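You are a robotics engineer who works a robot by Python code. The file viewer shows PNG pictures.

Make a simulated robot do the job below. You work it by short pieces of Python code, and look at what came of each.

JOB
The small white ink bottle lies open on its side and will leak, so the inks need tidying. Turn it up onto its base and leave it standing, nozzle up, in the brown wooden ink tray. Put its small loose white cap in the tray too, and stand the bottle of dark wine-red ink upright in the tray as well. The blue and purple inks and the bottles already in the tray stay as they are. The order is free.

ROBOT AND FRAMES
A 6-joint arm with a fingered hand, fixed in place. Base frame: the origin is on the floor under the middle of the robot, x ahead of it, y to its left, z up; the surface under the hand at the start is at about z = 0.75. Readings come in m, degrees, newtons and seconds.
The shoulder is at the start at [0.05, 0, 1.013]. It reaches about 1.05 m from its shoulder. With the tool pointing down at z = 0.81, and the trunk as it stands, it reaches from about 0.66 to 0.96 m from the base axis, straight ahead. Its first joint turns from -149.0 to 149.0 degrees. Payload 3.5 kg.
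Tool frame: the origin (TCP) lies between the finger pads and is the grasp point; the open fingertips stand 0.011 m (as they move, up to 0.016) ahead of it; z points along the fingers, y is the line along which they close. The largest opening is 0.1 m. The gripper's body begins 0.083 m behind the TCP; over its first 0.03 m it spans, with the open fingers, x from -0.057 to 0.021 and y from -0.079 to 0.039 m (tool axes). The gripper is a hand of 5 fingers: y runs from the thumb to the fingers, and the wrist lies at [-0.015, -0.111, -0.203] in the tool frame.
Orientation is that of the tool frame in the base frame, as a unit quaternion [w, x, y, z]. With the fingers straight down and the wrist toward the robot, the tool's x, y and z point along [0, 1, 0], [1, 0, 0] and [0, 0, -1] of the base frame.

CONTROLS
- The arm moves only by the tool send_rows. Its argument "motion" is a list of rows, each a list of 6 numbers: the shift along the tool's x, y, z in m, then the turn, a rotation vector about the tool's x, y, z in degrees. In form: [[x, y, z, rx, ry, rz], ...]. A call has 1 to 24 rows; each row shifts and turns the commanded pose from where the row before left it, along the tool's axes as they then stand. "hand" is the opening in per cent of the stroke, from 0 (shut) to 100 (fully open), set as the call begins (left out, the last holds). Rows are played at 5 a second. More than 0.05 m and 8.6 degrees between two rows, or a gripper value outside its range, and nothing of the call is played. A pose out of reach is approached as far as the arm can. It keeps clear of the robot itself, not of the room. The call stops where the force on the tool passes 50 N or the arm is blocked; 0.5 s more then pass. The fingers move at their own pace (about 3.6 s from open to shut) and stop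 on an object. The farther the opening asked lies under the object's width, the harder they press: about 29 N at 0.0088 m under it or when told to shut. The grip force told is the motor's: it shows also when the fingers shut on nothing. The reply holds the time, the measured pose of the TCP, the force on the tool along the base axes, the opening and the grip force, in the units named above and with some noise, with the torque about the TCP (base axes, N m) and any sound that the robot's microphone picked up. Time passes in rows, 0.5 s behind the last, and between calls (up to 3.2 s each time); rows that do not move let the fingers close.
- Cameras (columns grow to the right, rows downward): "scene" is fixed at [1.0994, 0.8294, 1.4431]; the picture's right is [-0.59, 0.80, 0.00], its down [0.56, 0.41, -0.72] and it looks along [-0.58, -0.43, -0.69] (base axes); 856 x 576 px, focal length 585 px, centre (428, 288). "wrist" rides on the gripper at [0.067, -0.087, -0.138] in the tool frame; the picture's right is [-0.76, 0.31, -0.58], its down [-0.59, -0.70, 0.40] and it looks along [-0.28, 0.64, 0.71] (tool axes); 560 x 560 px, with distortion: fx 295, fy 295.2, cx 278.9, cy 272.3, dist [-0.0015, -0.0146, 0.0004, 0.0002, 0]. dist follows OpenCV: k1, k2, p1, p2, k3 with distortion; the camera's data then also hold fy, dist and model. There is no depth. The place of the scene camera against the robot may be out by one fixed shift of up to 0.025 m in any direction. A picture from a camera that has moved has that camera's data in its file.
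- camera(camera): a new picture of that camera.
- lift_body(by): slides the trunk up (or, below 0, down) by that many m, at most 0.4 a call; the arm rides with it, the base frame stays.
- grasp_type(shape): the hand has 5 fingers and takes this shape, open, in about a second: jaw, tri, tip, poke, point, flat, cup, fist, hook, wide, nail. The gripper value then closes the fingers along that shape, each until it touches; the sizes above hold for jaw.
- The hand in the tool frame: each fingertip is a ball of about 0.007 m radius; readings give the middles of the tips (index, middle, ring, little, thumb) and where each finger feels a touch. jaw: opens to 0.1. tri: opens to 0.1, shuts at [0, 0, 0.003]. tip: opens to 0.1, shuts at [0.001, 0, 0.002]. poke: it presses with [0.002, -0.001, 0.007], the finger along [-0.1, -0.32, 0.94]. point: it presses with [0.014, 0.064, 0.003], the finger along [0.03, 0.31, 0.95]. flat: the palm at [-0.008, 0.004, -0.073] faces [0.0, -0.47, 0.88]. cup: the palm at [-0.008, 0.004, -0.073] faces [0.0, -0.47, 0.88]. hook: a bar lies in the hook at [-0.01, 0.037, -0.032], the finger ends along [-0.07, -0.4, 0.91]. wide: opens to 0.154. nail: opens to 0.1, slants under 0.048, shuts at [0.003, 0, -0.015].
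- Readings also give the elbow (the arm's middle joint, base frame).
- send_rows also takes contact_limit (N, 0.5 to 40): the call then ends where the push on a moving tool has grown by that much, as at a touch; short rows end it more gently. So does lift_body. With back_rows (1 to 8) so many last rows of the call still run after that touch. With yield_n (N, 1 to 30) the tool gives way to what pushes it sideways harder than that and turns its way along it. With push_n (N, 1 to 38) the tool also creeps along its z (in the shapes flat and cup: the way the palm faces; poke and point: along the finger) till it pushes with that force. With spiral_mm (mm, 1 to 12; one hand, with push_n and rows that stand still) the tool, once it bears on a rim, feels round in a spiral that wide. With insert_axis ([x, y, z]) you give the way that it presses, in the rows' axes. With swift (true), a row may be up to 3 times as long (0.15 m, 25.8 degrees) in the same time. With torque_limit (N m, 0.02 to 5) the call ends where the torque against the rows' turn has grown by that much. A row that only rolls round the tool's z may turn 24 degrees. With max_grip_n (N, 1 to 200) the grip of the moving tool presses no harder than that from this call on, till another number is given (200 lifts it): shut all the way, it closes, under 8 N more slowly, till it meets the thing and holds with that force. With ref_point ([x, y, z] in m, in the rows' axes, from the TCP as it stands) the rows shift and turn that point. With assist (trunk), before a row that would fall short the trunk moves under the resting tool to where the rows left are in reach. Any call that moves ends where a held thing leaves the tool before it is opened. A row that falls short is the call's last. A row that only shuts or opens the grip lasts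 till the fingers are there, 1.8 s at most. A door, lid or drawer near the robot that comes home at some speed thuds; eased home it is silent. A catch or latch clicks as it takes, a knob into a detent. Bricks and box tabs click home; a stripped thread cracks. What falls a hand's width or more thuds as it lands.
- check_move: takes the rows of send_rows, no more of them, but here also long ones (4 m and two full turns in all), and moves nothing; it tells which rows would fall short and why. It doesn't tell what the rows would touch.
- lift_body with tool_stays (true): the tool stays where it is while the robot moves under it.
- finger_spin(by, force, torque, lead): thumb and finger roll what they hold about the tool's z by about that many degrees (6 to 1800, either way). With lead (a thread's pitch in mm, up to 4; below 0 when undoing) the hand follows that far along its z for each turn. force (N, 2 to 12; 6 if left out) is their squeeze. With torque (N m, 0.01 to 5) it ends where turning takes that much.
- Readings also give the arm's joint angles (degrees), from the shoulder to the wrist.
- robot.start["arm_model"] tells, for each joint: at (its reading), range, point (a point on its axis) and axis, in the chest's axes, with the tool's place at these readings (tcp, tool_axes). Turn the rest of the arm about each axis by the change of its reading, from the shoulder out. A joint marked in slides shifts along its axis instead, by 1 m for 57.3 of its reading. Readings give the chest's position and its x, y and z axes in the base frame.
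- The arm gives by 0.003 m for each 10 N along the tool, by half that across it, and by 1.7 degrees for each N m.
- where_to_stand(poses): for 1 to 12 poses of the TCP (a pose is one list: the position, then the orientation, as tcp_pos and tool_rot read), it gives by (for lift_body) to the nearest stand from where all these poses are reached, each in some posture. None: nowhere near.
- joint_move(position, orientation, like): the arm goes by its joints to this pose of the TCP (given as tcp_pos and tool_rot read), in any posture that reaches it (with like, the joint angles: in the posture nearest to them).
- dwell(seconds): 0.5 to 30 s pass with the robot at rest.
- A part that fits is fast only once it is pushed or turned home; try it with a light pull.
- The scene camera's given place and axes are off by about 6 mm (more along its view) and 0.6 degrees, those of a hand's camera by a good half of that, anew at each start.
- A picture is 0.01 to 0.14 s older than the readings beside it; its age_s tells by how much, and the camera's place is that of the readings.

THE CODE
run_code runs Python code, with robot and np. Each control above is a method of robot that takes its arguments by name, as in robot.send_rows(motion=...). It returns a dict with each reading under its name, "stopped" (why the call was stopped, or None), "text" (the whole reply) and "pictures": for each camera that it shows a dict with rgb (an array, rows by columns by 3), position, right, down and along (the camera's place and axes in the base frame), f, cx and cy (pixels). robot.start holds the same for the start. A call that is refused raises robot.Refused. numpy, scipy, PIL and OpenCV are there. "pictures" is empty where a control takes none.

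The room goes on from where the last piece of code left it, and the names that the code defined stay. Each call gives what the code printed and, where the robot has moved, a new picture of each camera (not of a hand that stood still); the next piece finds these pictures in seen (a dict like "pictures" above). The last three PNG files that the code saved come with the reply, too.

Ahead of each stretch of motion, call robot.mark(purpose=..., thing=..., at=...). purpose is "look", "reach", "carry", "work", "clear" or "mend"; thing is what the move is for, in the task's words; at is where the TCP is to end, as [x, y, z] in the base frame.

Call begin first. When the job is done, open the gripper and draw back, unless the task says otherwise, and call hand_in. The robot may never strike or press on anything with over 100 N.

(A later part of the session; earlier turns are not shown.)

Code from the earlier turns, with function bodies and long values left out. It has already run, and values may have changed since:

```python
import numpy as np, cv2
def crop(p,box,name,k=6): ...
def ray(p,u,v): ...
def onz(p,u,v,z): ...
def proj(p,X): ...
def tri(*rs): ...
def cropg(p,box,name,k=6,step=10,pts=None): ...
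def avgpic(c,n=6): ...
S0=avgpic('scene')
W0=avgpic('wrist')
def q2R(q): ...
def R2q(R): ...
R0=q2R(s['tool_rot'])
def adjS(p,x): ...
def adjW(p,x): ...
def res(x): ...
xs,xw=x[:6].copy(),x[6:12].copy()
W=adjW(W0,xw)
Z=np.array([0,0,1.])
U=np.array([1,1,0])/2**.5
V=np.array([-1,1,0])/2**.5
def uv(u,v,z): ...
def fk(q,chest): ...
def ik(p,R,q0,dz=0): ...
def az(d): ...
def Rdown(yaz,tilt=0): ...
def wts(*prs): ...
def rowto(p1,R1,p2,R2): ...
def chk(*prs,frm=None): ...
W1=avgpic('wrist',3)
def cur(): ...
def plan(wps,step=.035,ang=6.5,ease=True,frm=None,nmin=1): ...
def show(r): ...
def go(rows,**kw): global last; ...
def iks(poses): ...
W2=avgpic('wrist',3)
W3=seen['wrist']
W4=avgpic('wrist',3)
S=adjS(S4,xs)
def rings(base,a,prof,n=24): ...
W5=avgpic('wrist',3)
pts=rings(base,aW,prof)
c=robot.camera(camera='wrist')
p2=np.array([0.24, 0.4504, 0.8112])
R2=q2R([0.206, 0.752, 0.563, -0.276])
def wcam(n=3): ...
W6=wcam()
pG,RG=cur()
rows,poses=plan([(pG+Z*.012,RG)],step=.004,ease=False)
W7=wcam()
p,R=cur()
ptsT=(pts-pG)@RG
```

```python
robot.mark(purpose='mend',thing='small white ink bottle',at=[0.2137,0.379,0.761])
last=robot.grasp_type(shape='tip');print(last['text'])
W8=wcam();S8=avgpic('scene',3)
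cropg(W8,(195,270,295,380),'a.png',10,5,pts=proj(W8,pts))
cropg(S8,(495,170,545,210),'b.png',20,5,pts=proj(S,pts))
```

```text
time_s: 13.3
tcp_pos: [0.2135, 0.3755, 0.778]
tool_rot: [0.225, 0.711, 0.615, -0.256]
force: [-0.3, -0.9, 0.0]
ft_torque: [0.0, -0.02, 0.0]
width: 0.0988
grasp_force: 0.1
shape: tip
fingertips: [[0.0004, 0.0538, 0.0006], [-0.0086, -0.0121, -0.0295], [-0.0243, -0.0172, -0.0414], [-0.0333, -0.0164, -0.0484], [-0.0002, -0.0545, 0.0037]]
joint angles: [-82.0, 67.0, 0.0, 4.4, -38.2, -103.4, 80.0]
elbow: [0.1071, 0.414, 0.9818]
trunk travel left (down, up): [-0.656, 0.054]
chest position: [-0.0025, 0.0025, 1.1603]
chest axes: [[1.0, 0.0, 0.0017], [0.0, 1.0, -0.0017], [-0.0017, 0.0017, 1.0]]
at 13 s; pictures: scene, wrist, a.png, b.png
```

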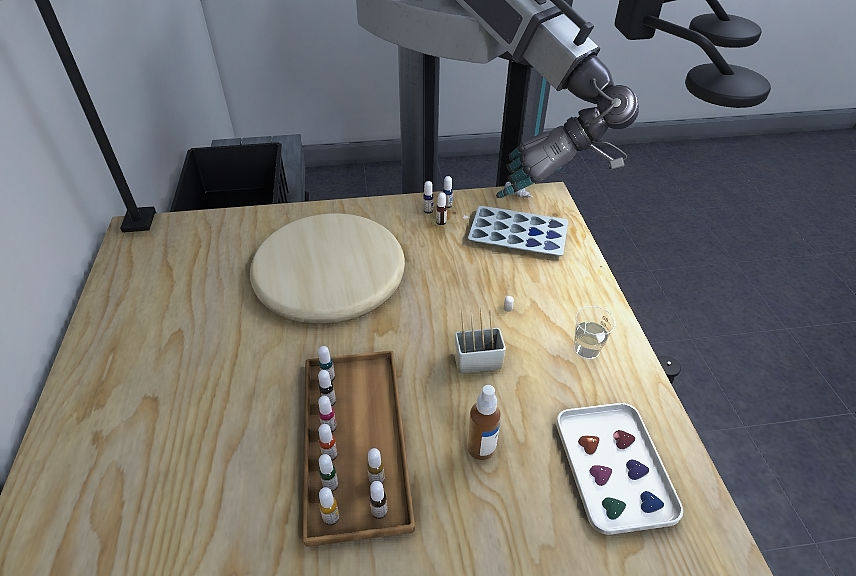

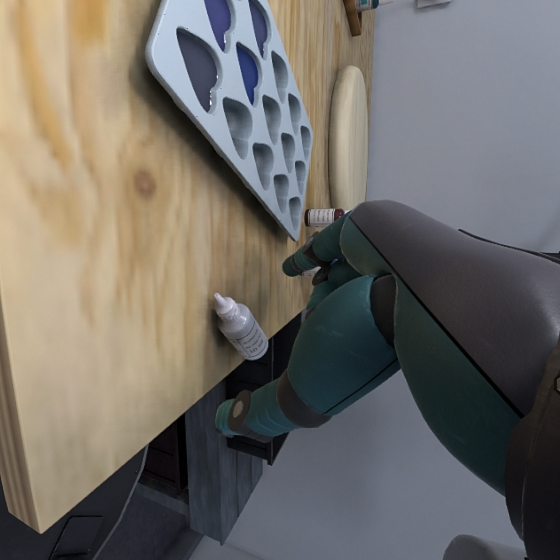

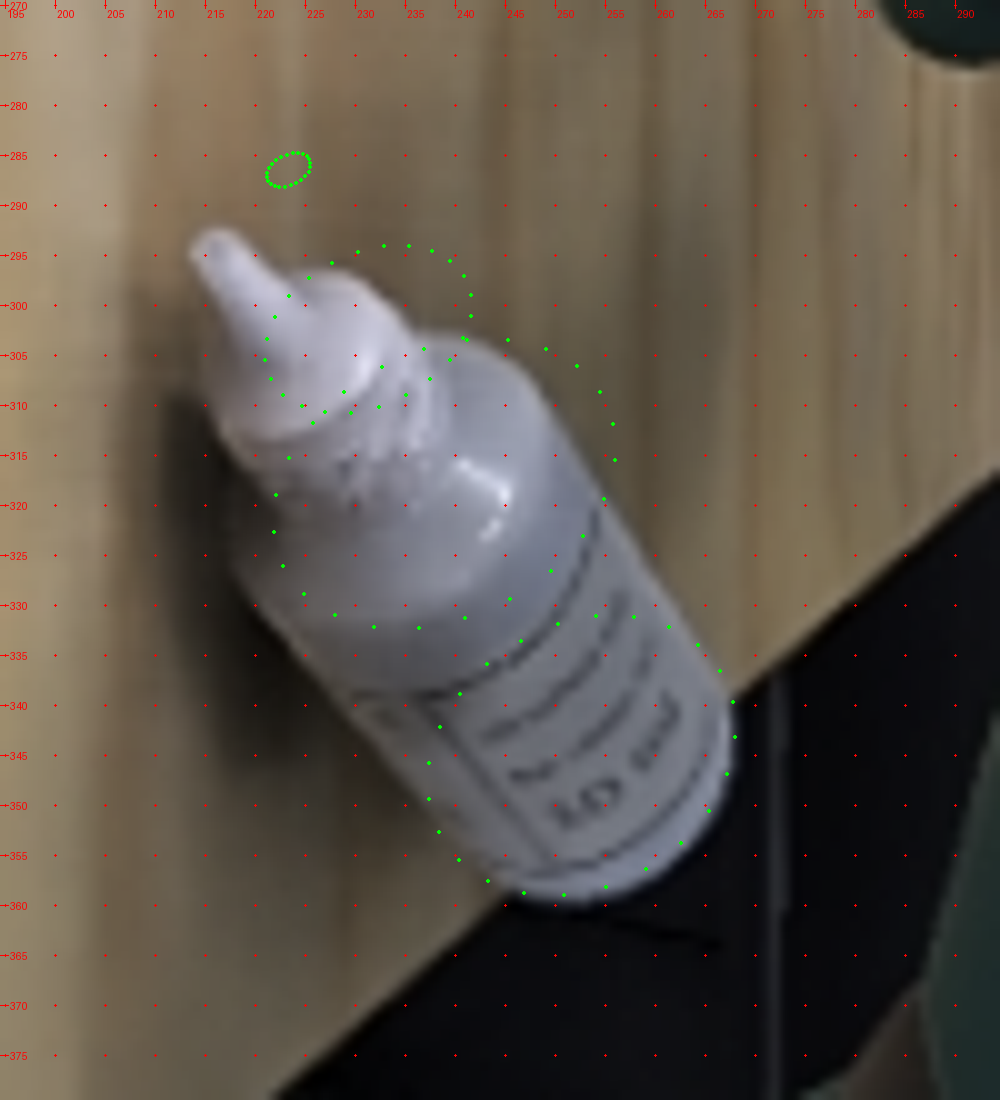

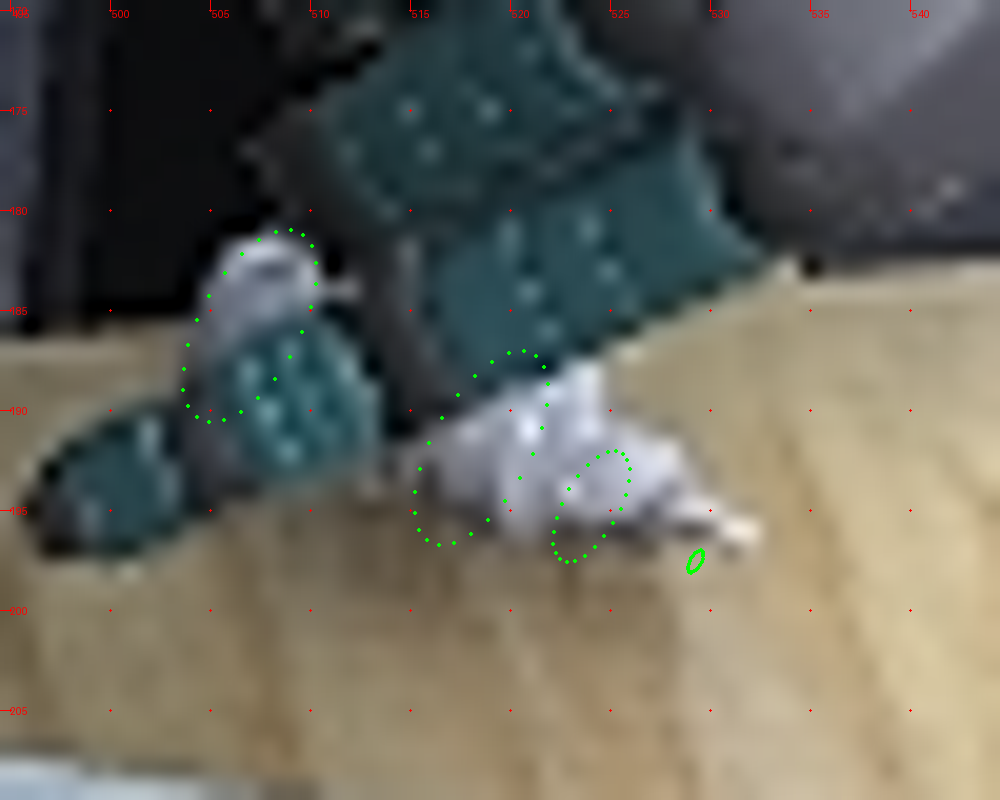

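```python
tip,e=tri(ray(S,531.8,196.3),ray(W8,216,294.6));print(tip,e)
base=onz(W8,252.4,345.6,tip[2]);Lb=np.linalg.norm(tip-base);aW=(tip-base)/Lb
print(base,Lb,np.degrees(np.arctan2(aW[1],aW[0])),onz(S,507.5,185.7,tip[2]))
prof=[(0,.0105),(.034,.0105),(.049,.006),(Lb,.0012)]
pts=rings(base,aW,prof)
W9=wcam()
cropg(W9,(195,270,295,380),'a.png',10,5,pts=proj(W9,pts))
cropg(S8,(495,170,545,210),'b.png',20,5,pts=proj(S,pts))
```

```text
[0.2115 0.412  0.759 ] [np.float64(0.000353893943199461), np.float64(0.0003538939431995326)]
[0.2099 0.3526 0.759 ] 0.05937157210770654 88.37592637756431 [0.209  0.3538 0.759 ]
at 13 s; pictures: a.png, b.png
```

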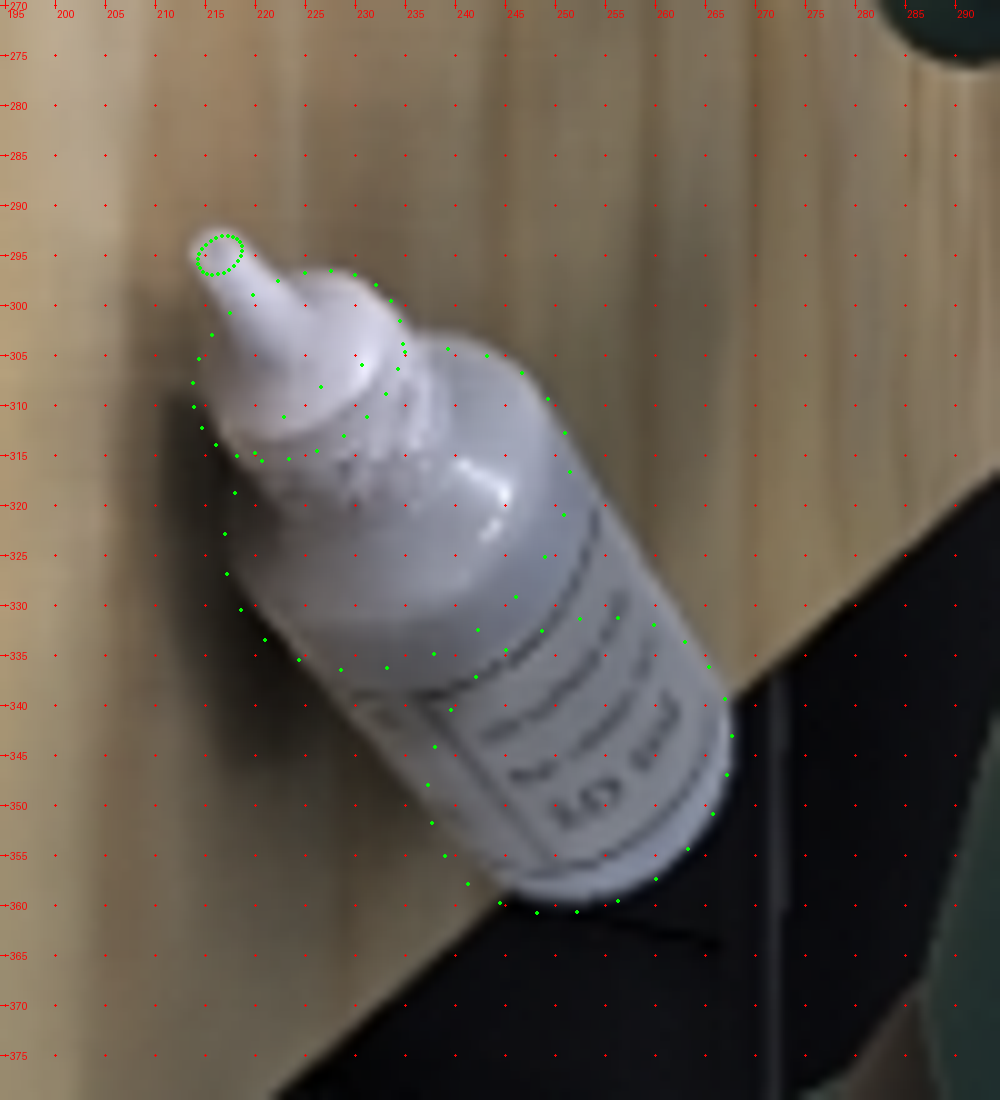

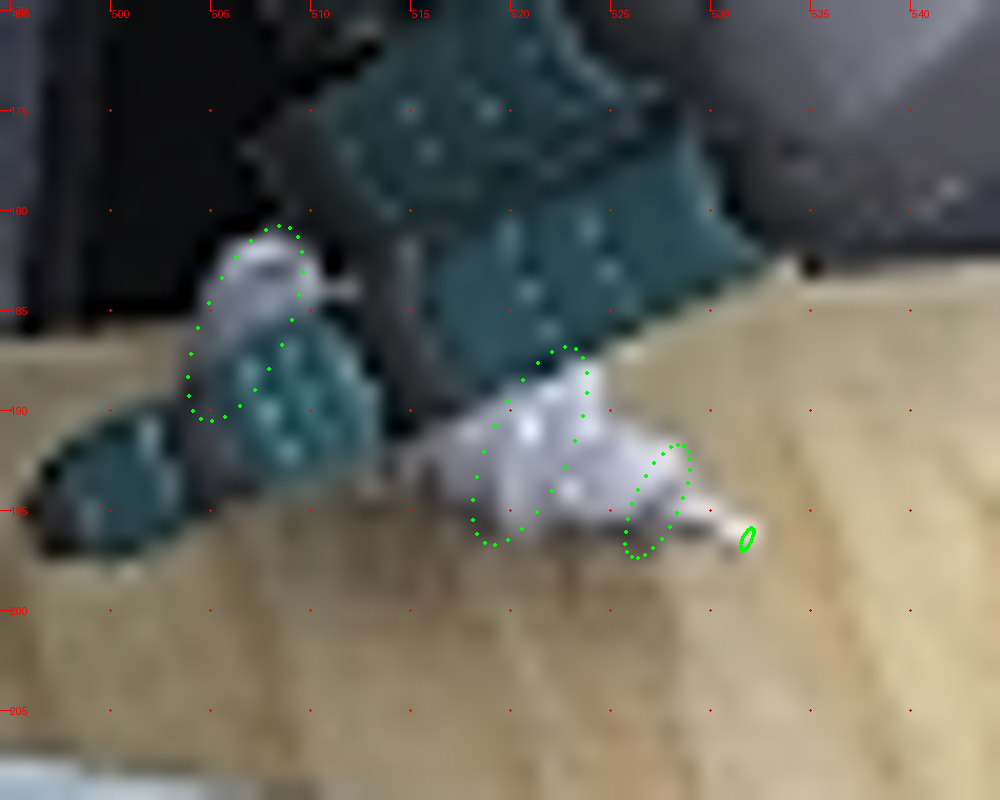

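```python
PIN=np.array([.0005,0,.003])
Rg=Rdown(-1.8,45);pin=base+aW*.0235;pin[2]=.7585;pg=pin-Rg@PIN
rows,poses=plan([(pg,Rg)],nmin=10)
c=robot.check_move(motion=rows)['text'];print(c,pg);assert 'every row' in c
robot.mark(purpose='mend',thing='small white ink bottle',at=[float(v) for v in pg])
r=go(rows,hand=32,contact_limit=4)
W10=wcam();p,R=cur();T=p+np.array(last['fingertips'])@R.T;print(T)
cropg(W10,(220,270,340,410),'a.png',8,10,pts=proj(W10,np.r_[pts,T[[0,4]]]))
```

```text
every row is in reach
fingertips at the last pose, as now bent (base frame): [[0.264, 0.377, 0.76], [0.199, 0.393, 0.789], [0.194, 0.39, 0.807], [0.195, 0.389, 0.819], [0.155, 0.377, 0.758]] [0.2106 0.3779 0.761 ]
time_s: 15.5
tcp_pos: [0.2106, 0.377, 0.7626]
tool_rot: [0.266, 0.663, 0.644, -0.274]
force: [-0.5, 0.5, -0.4]
ft_torque: [-0.01, 0.01, -0.02]
width: 0.0317
grasp_force: 0.0
shape: tip
fingertips: [[0.0006, 0.0236, 0.0038], [-0.0088, -0.0126, -0.0323], [-0.0243, -0.0172, -0.0414], [-0.0333, -0.0164, -0.0484], [-0.0001, -0.0231, 0.0034]]
joint angles: [-83.8, 64.6, 0.0, 5.1, -41.1, -102.8, 74.9]
elbow: [0.0954, 0.4224, 0.96]
joints allow a turn about the tool's z of: [20.0, -120.0]
trunk travel left (down, up): [-0.656, 0.054]
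chest position: [-0.0026, 0.0025, 1.1603]
chest axes: [[1.0, 0.0, 0.0017], [0.0, 1.0, -0.0018], [-0.0017, 0.0018, 1.0]]
[[0.2341 0.3741 0.7595]
 [0.1985 0.3939 0.7917]
 [0.1938 0.3895 0.8091]
 [0.1945 0.388  0.8204]
 [0.1874 0.3752 0.7603]]
at 16 s; pictures: scene, wrist, a.png
```

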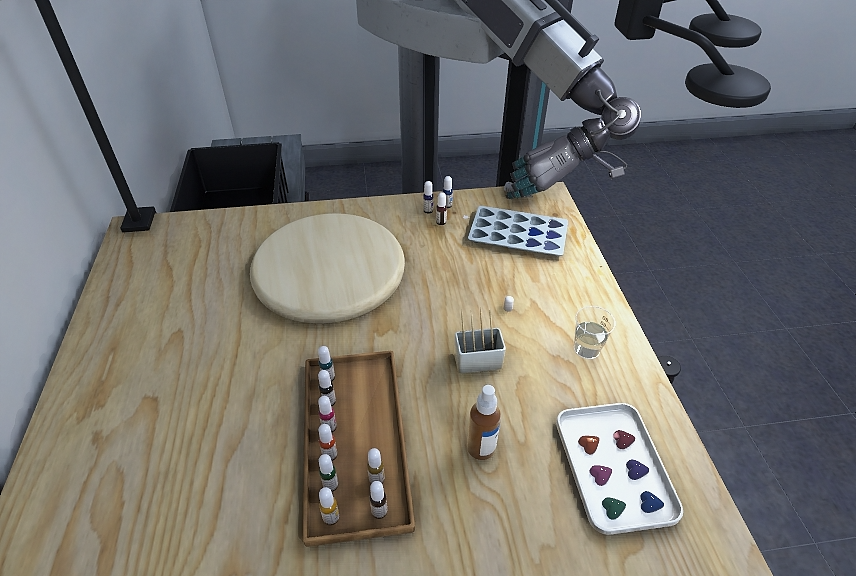

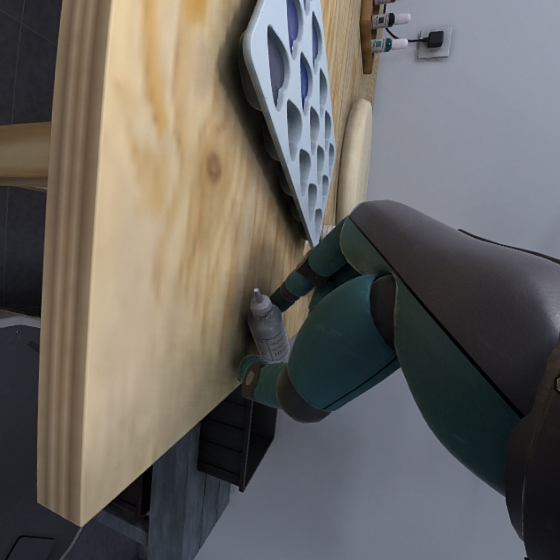

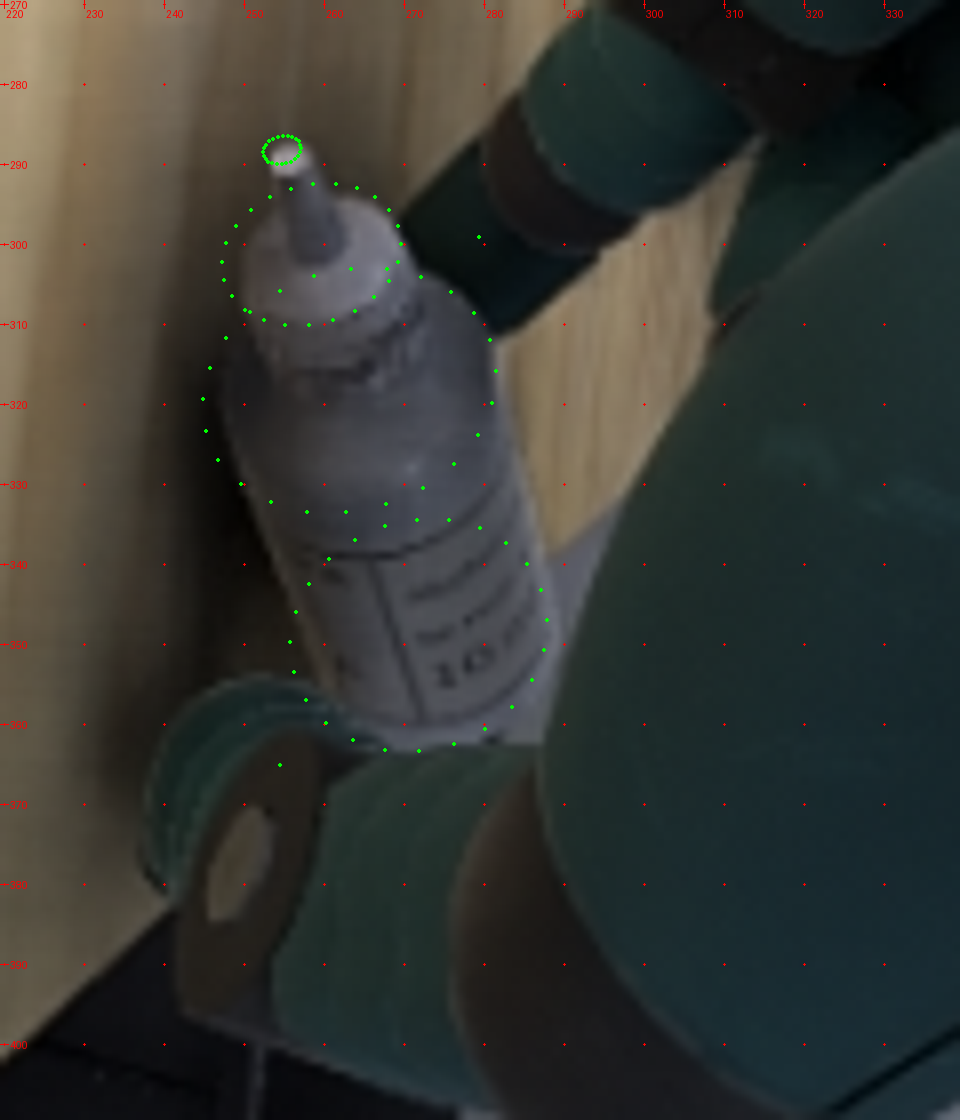

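```python
p,R=cur()
r=go([rowto(p,R,p-Z*.0012+aW*.001,R),[0]*6,[0]*6],hand=0,max_grip_n=5)
def contacts():
    p,R=cur();T=np.array(last['fingertips']);print('tips',(p+T@R.T)[[0,4]])
    print(last.get('touch'))
contacts()
W11=wcam()
cropg(W11,(220,270,340,410),'a.png',8,10,pts=proj(W11,pts))
```

```text
time_s: 16.6
tcp_pos: [0.2118, 0.3781, 0.7606]
tool_rot: [0.263, 0.663, 0.644, -0.275]
force: [-0.3, -0.7, 2.2]
mean force: [-0.87, -0.04, 1.83]
ft_torque: [0.01, 0.05, 0.0]
width: 0.0183
grasp_force: 5.4
shape: tip
fingertips: [[-0.0001, 0.0181, 0.0042], [-0.0088, -0.0126, -0.0323], [-0.0243, -0.0172, -0.0414], [-0.0333, -0.0164, -0.0484], [-0.0025, -0.0171, 0.0028]]
touch: [-, -, -, -, [0.0016, -0.0194, 0.0125]]
joint angles: [-83.8, 64.6, 0.0, 5.2, -41.0, -102.8, 74.9]
elbow: [0.0939, 0.424, 0.955]
joints allow a turn about the tool's z of: [20.0, -120.0]
trunk travel left (down, up): [-0.656, 0.054]
chest position: [-0.0026, 0.0011, 1.1605]
chest axes: [[1.0, 0.0, 0.0018], [0.0, 1.0, -0.0017], [-0.0018, 0.0017, 1.0]]
tips [[0.2298 0.3745 0.7576]
 [0.1946 0.3749 0.7605]]
[None, None, None, None, [0.0016, -0.0194, 0.0125]]
at 17 s; pictures: scene, wrist, a.png
```

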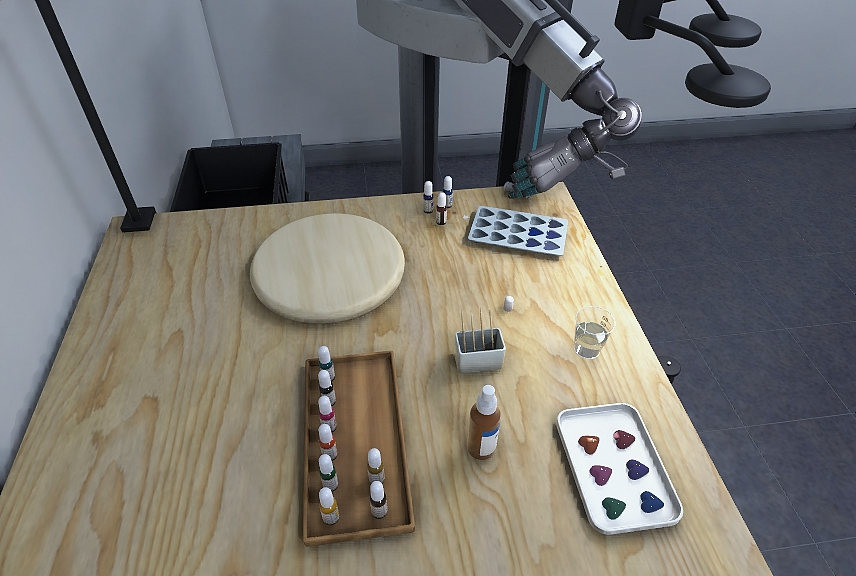

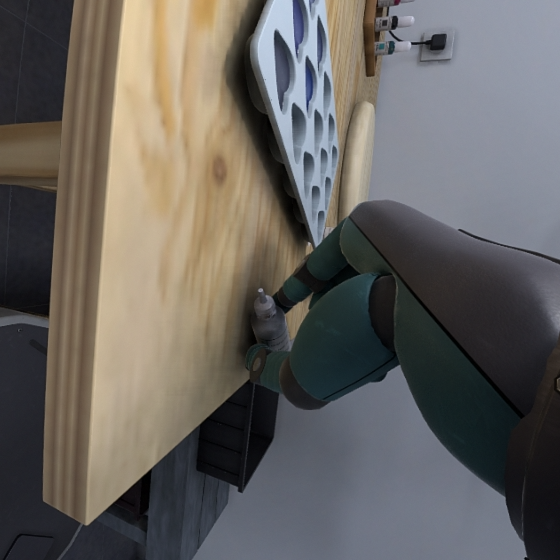

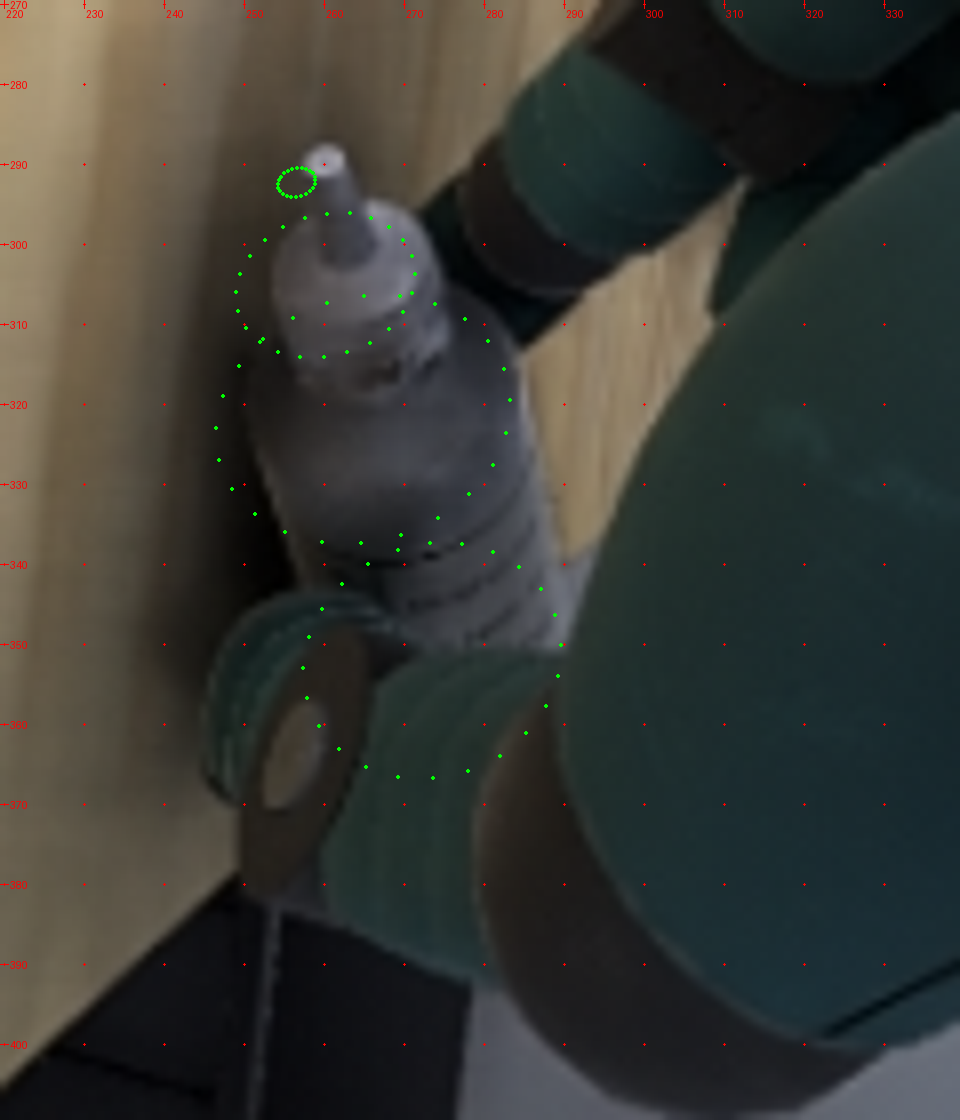

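```python
last=robot.dwell(seconds=0.5);print(last['text']);contacts()
W11=wcam()
cropg(W11,(220,270,340,410),'a.png',8,10,pts=proj(W11,pts))
```

```text
time_s: 17.2
tcp_pos: [0.2121, 0.3782, 0.7604]
tool_rot: [0.264, 0.664, 0.644, -0.275]
force: [0.6, 0.1, 1.3]
mean force: [0.18, 0.38, 1.35]
ft_torque: [-0.01, -0.03, -0.01]
width: 0.0159
grasp_force: 2.7
shape: tip
fingertips: [[0.0001, 0.0154, 0.003], [-0.009, -0.0145, -0.0399], [-0.0234, -0.0184, -0.047], [-0.032, -0.017, -0.0558], [-0.0013, -0.0142, 0.003]]
touch: [[-0.0006, 0.0109, 0.0031], -, -, -, [0.0005, -0.0105, 0.0046]]
joint angles: [-83.8, 64.6, 0.0, 5.3, -41.1, -102.7, 74.9]
elbow: [0.0964, 0.4242, 0.9572]
trunk travel left (down, up): [-0.656, 0.054]
chest position: [-0.0024, 0.0011, 1.1605]
chest axes: [[1.0, 0.0, 0.0017], [0.0, 1.0, -0.0017], [-0.0017, 0.0017, 1.0]]
tips [[0.2274 0.3757 0.7581]
 [0.1978 0.3756 0.7592]]
[[-0.0006, 0.0109, 0.0031], None, None, None, [0.0005, -0.0105, 0.0046]]
at 17 s; pictures: scene, wrist, a.png
```

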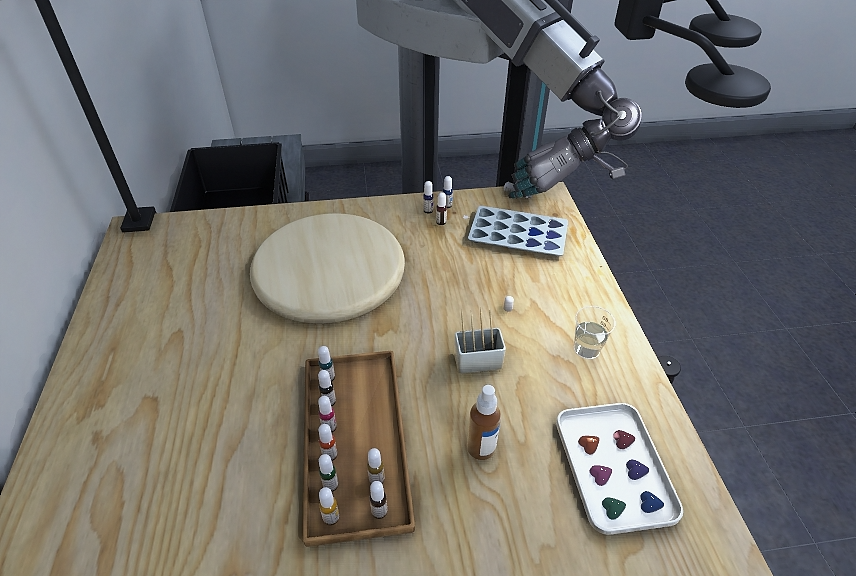

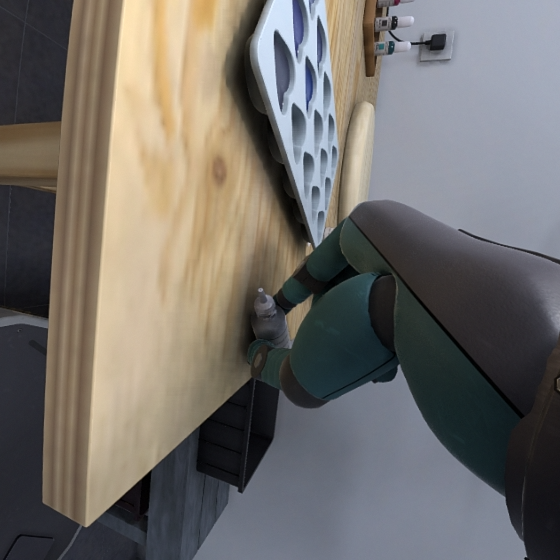

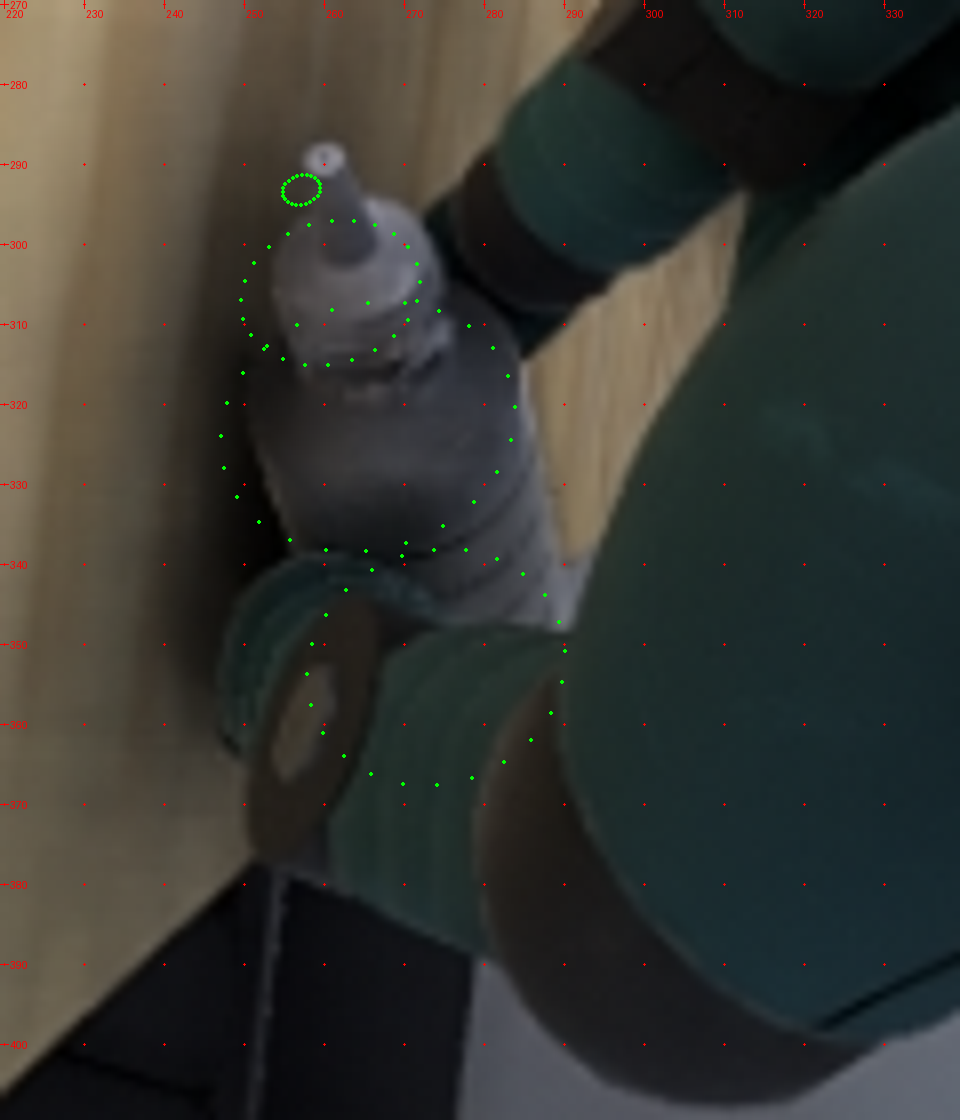

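```python
pG,RG=cur()
robot.mark(purpose='carry',thing='small white ink bottle',at=[float(v) for v in uv(.93,-.205,.779)])
rows=[rowto(pG,RG,pG+Z*d,RG) for d in(.002,.003,.005,.005)]
r=go(rows)
W12=wcam();S12=avgpic('scene',3)
p,R=cur()
ptsT=(pts-pG)@RG
cropg(W12,(220,270,340,410),'a.png',8,10,pts=proj(W12,p+ptsT@R.T))
```

```text
time_s: 18.4
tcp_pos: [0.2109, 0.3804, 0.7738]
tool_rot: [0.264, 0.664, 0.644, -0.275]
force: [0.0, 0.3, -0.4]
ft_torque: [-0.02, 0.02, -0.01]
width: 0.016
grasp_force: 2.7
shape: tip
fingertips: [[0.0001, 0.0154, 0.003], [-0.0091, -0.015, -0.0412], [-0.0229, -0.0175, -0.0489], [-0.0328, -0.0176, -0.0573], [-0.0002, -0.0148, 0.0033]]
touch: [[0.0004, 0.0105, 0.0027], -, -, -, [0.0004, -0.008, 0.0028]]
joint angles: [-83.8, 65.9, 0.0, 4.9, -41.3, -103.7, 74.0]
elbow: [0.0967, 0.4211, 0.9718]
joints allow a turn about the tool's z of: [20.0, -120.0]
trunk travel left (down, up): [-0.656, 0.054]
chest position: [-0.0025, 0.0011, 1.1605]
chest axes: [[1.0, 0.0, 0.0017], [0.0, 1.0, -0.0018], [-0.0017, 0.0018, 1.0]]
at 18 s; pictures: scene, wrist, a.png
```

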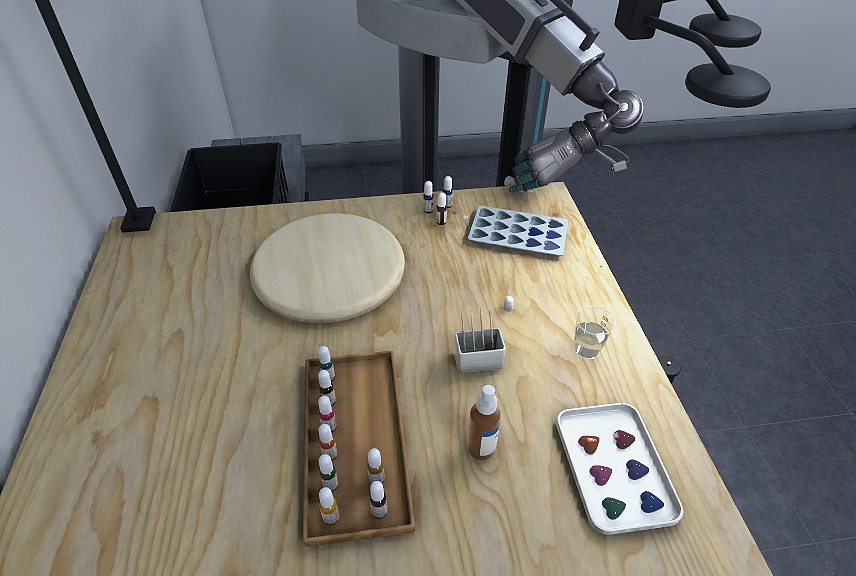

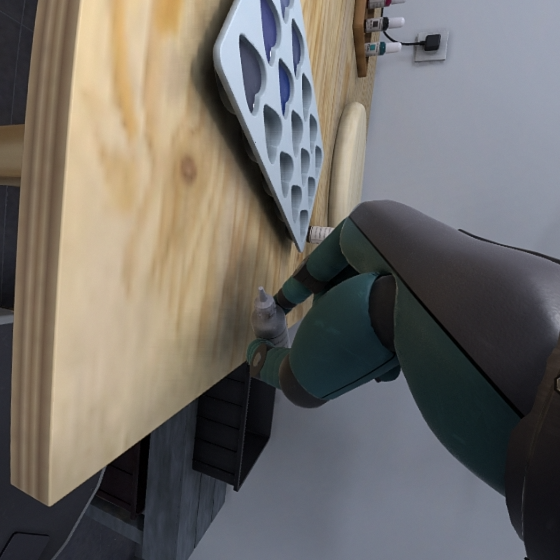

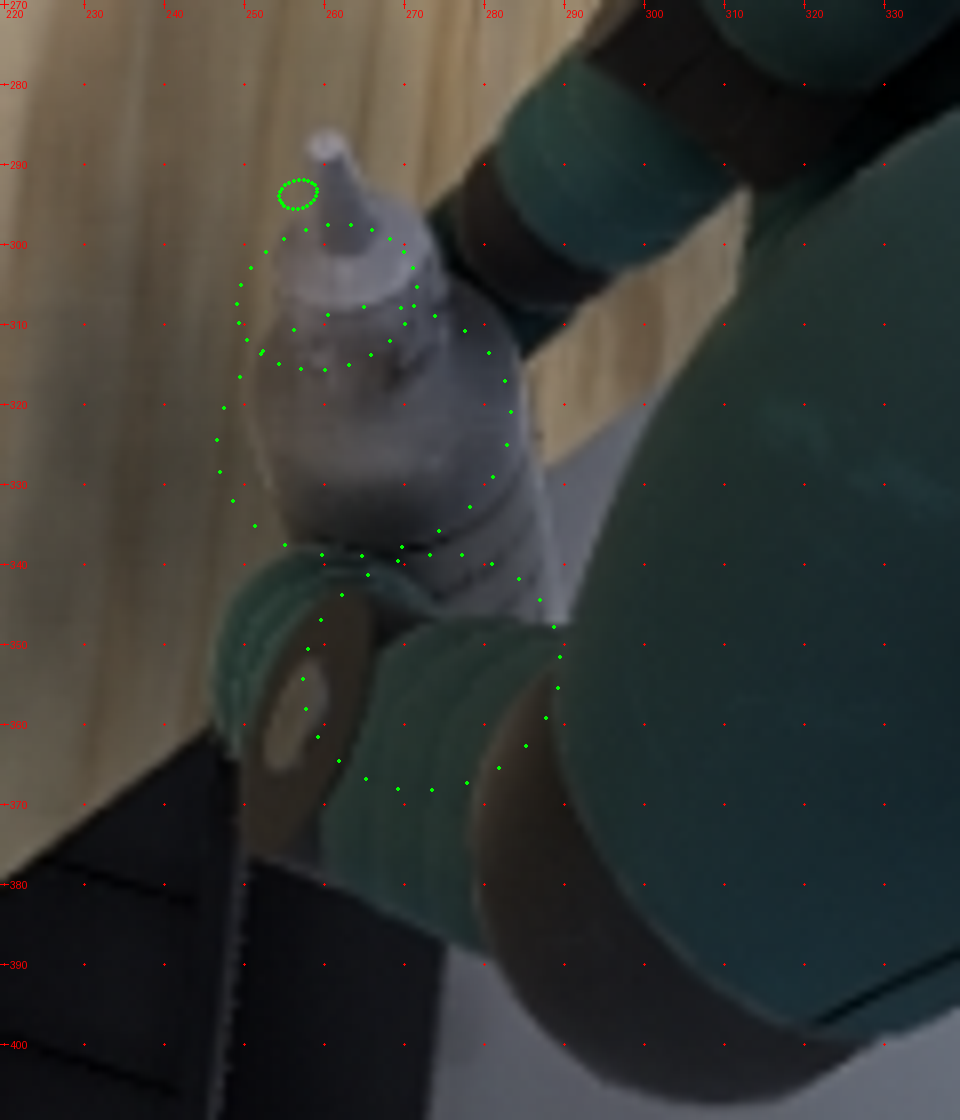

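```python
def rect(u0,u1,v0,v1,z,n=14):
    c=[uv(u0,v0,z),uv(u1,v0,z),uv(u1,v1,z),uv(u0,v1,z)]
    return np.concatenate([np.linspace(c[i],c[(i+1)%4],n,endpoint=False) for i in range(4)])
zr=.764
for a in[(392.5,350.6),(305,359),(302.5,540),(414.2,525)]:
    X=onz(S,*a,zr);print(X@U,X@V)
rp=np.r_[rect(.801,1.067,-.3,-.171,zr),rect(.801,1.067,-.3,-.171,.75,1)]
cropg(W0,(205,105,325,250),'a.png',8,10,pts=proj(W,rp))
cropg(W12,(340,0,420,90),'b.png',10,10,pts=proj(W12,rp))
cropg(S0,(295,335,425,550),'c.png',6,10,pts=proj(S,rp))
def intool(w,u,v,x):
    p,R=cur();o,d=ray(w,u,v);o=R.T@(o-p);d=R.T@d;return o+d*(x-o[0])/d[0]
print('PIP',intool(W12,311,268,.007),'DIP',intool(W12,287,296,.003),'thumb IP',intool(W12,263,363,0),'thumb MCP',intool(W12,306,381,.002))
```

```text
0.801335978260205 -0.17076129167639417
0.7997905200161725 -0.2999648980310778
1.0670313227364139 -0.30002588793209267
1.0672675215729812 -0.17066110922622713
PIP [ 0.007   0.0253 -0.0348] DIP [ 0.003   0.0186 -0.0111] thumb IP [ 0.     -0.0232 -0.0066] thumb MCP [ 0.002  -0.0403 -0.0499]
at 18 s; pictures: a.png, b.png, c.png
```

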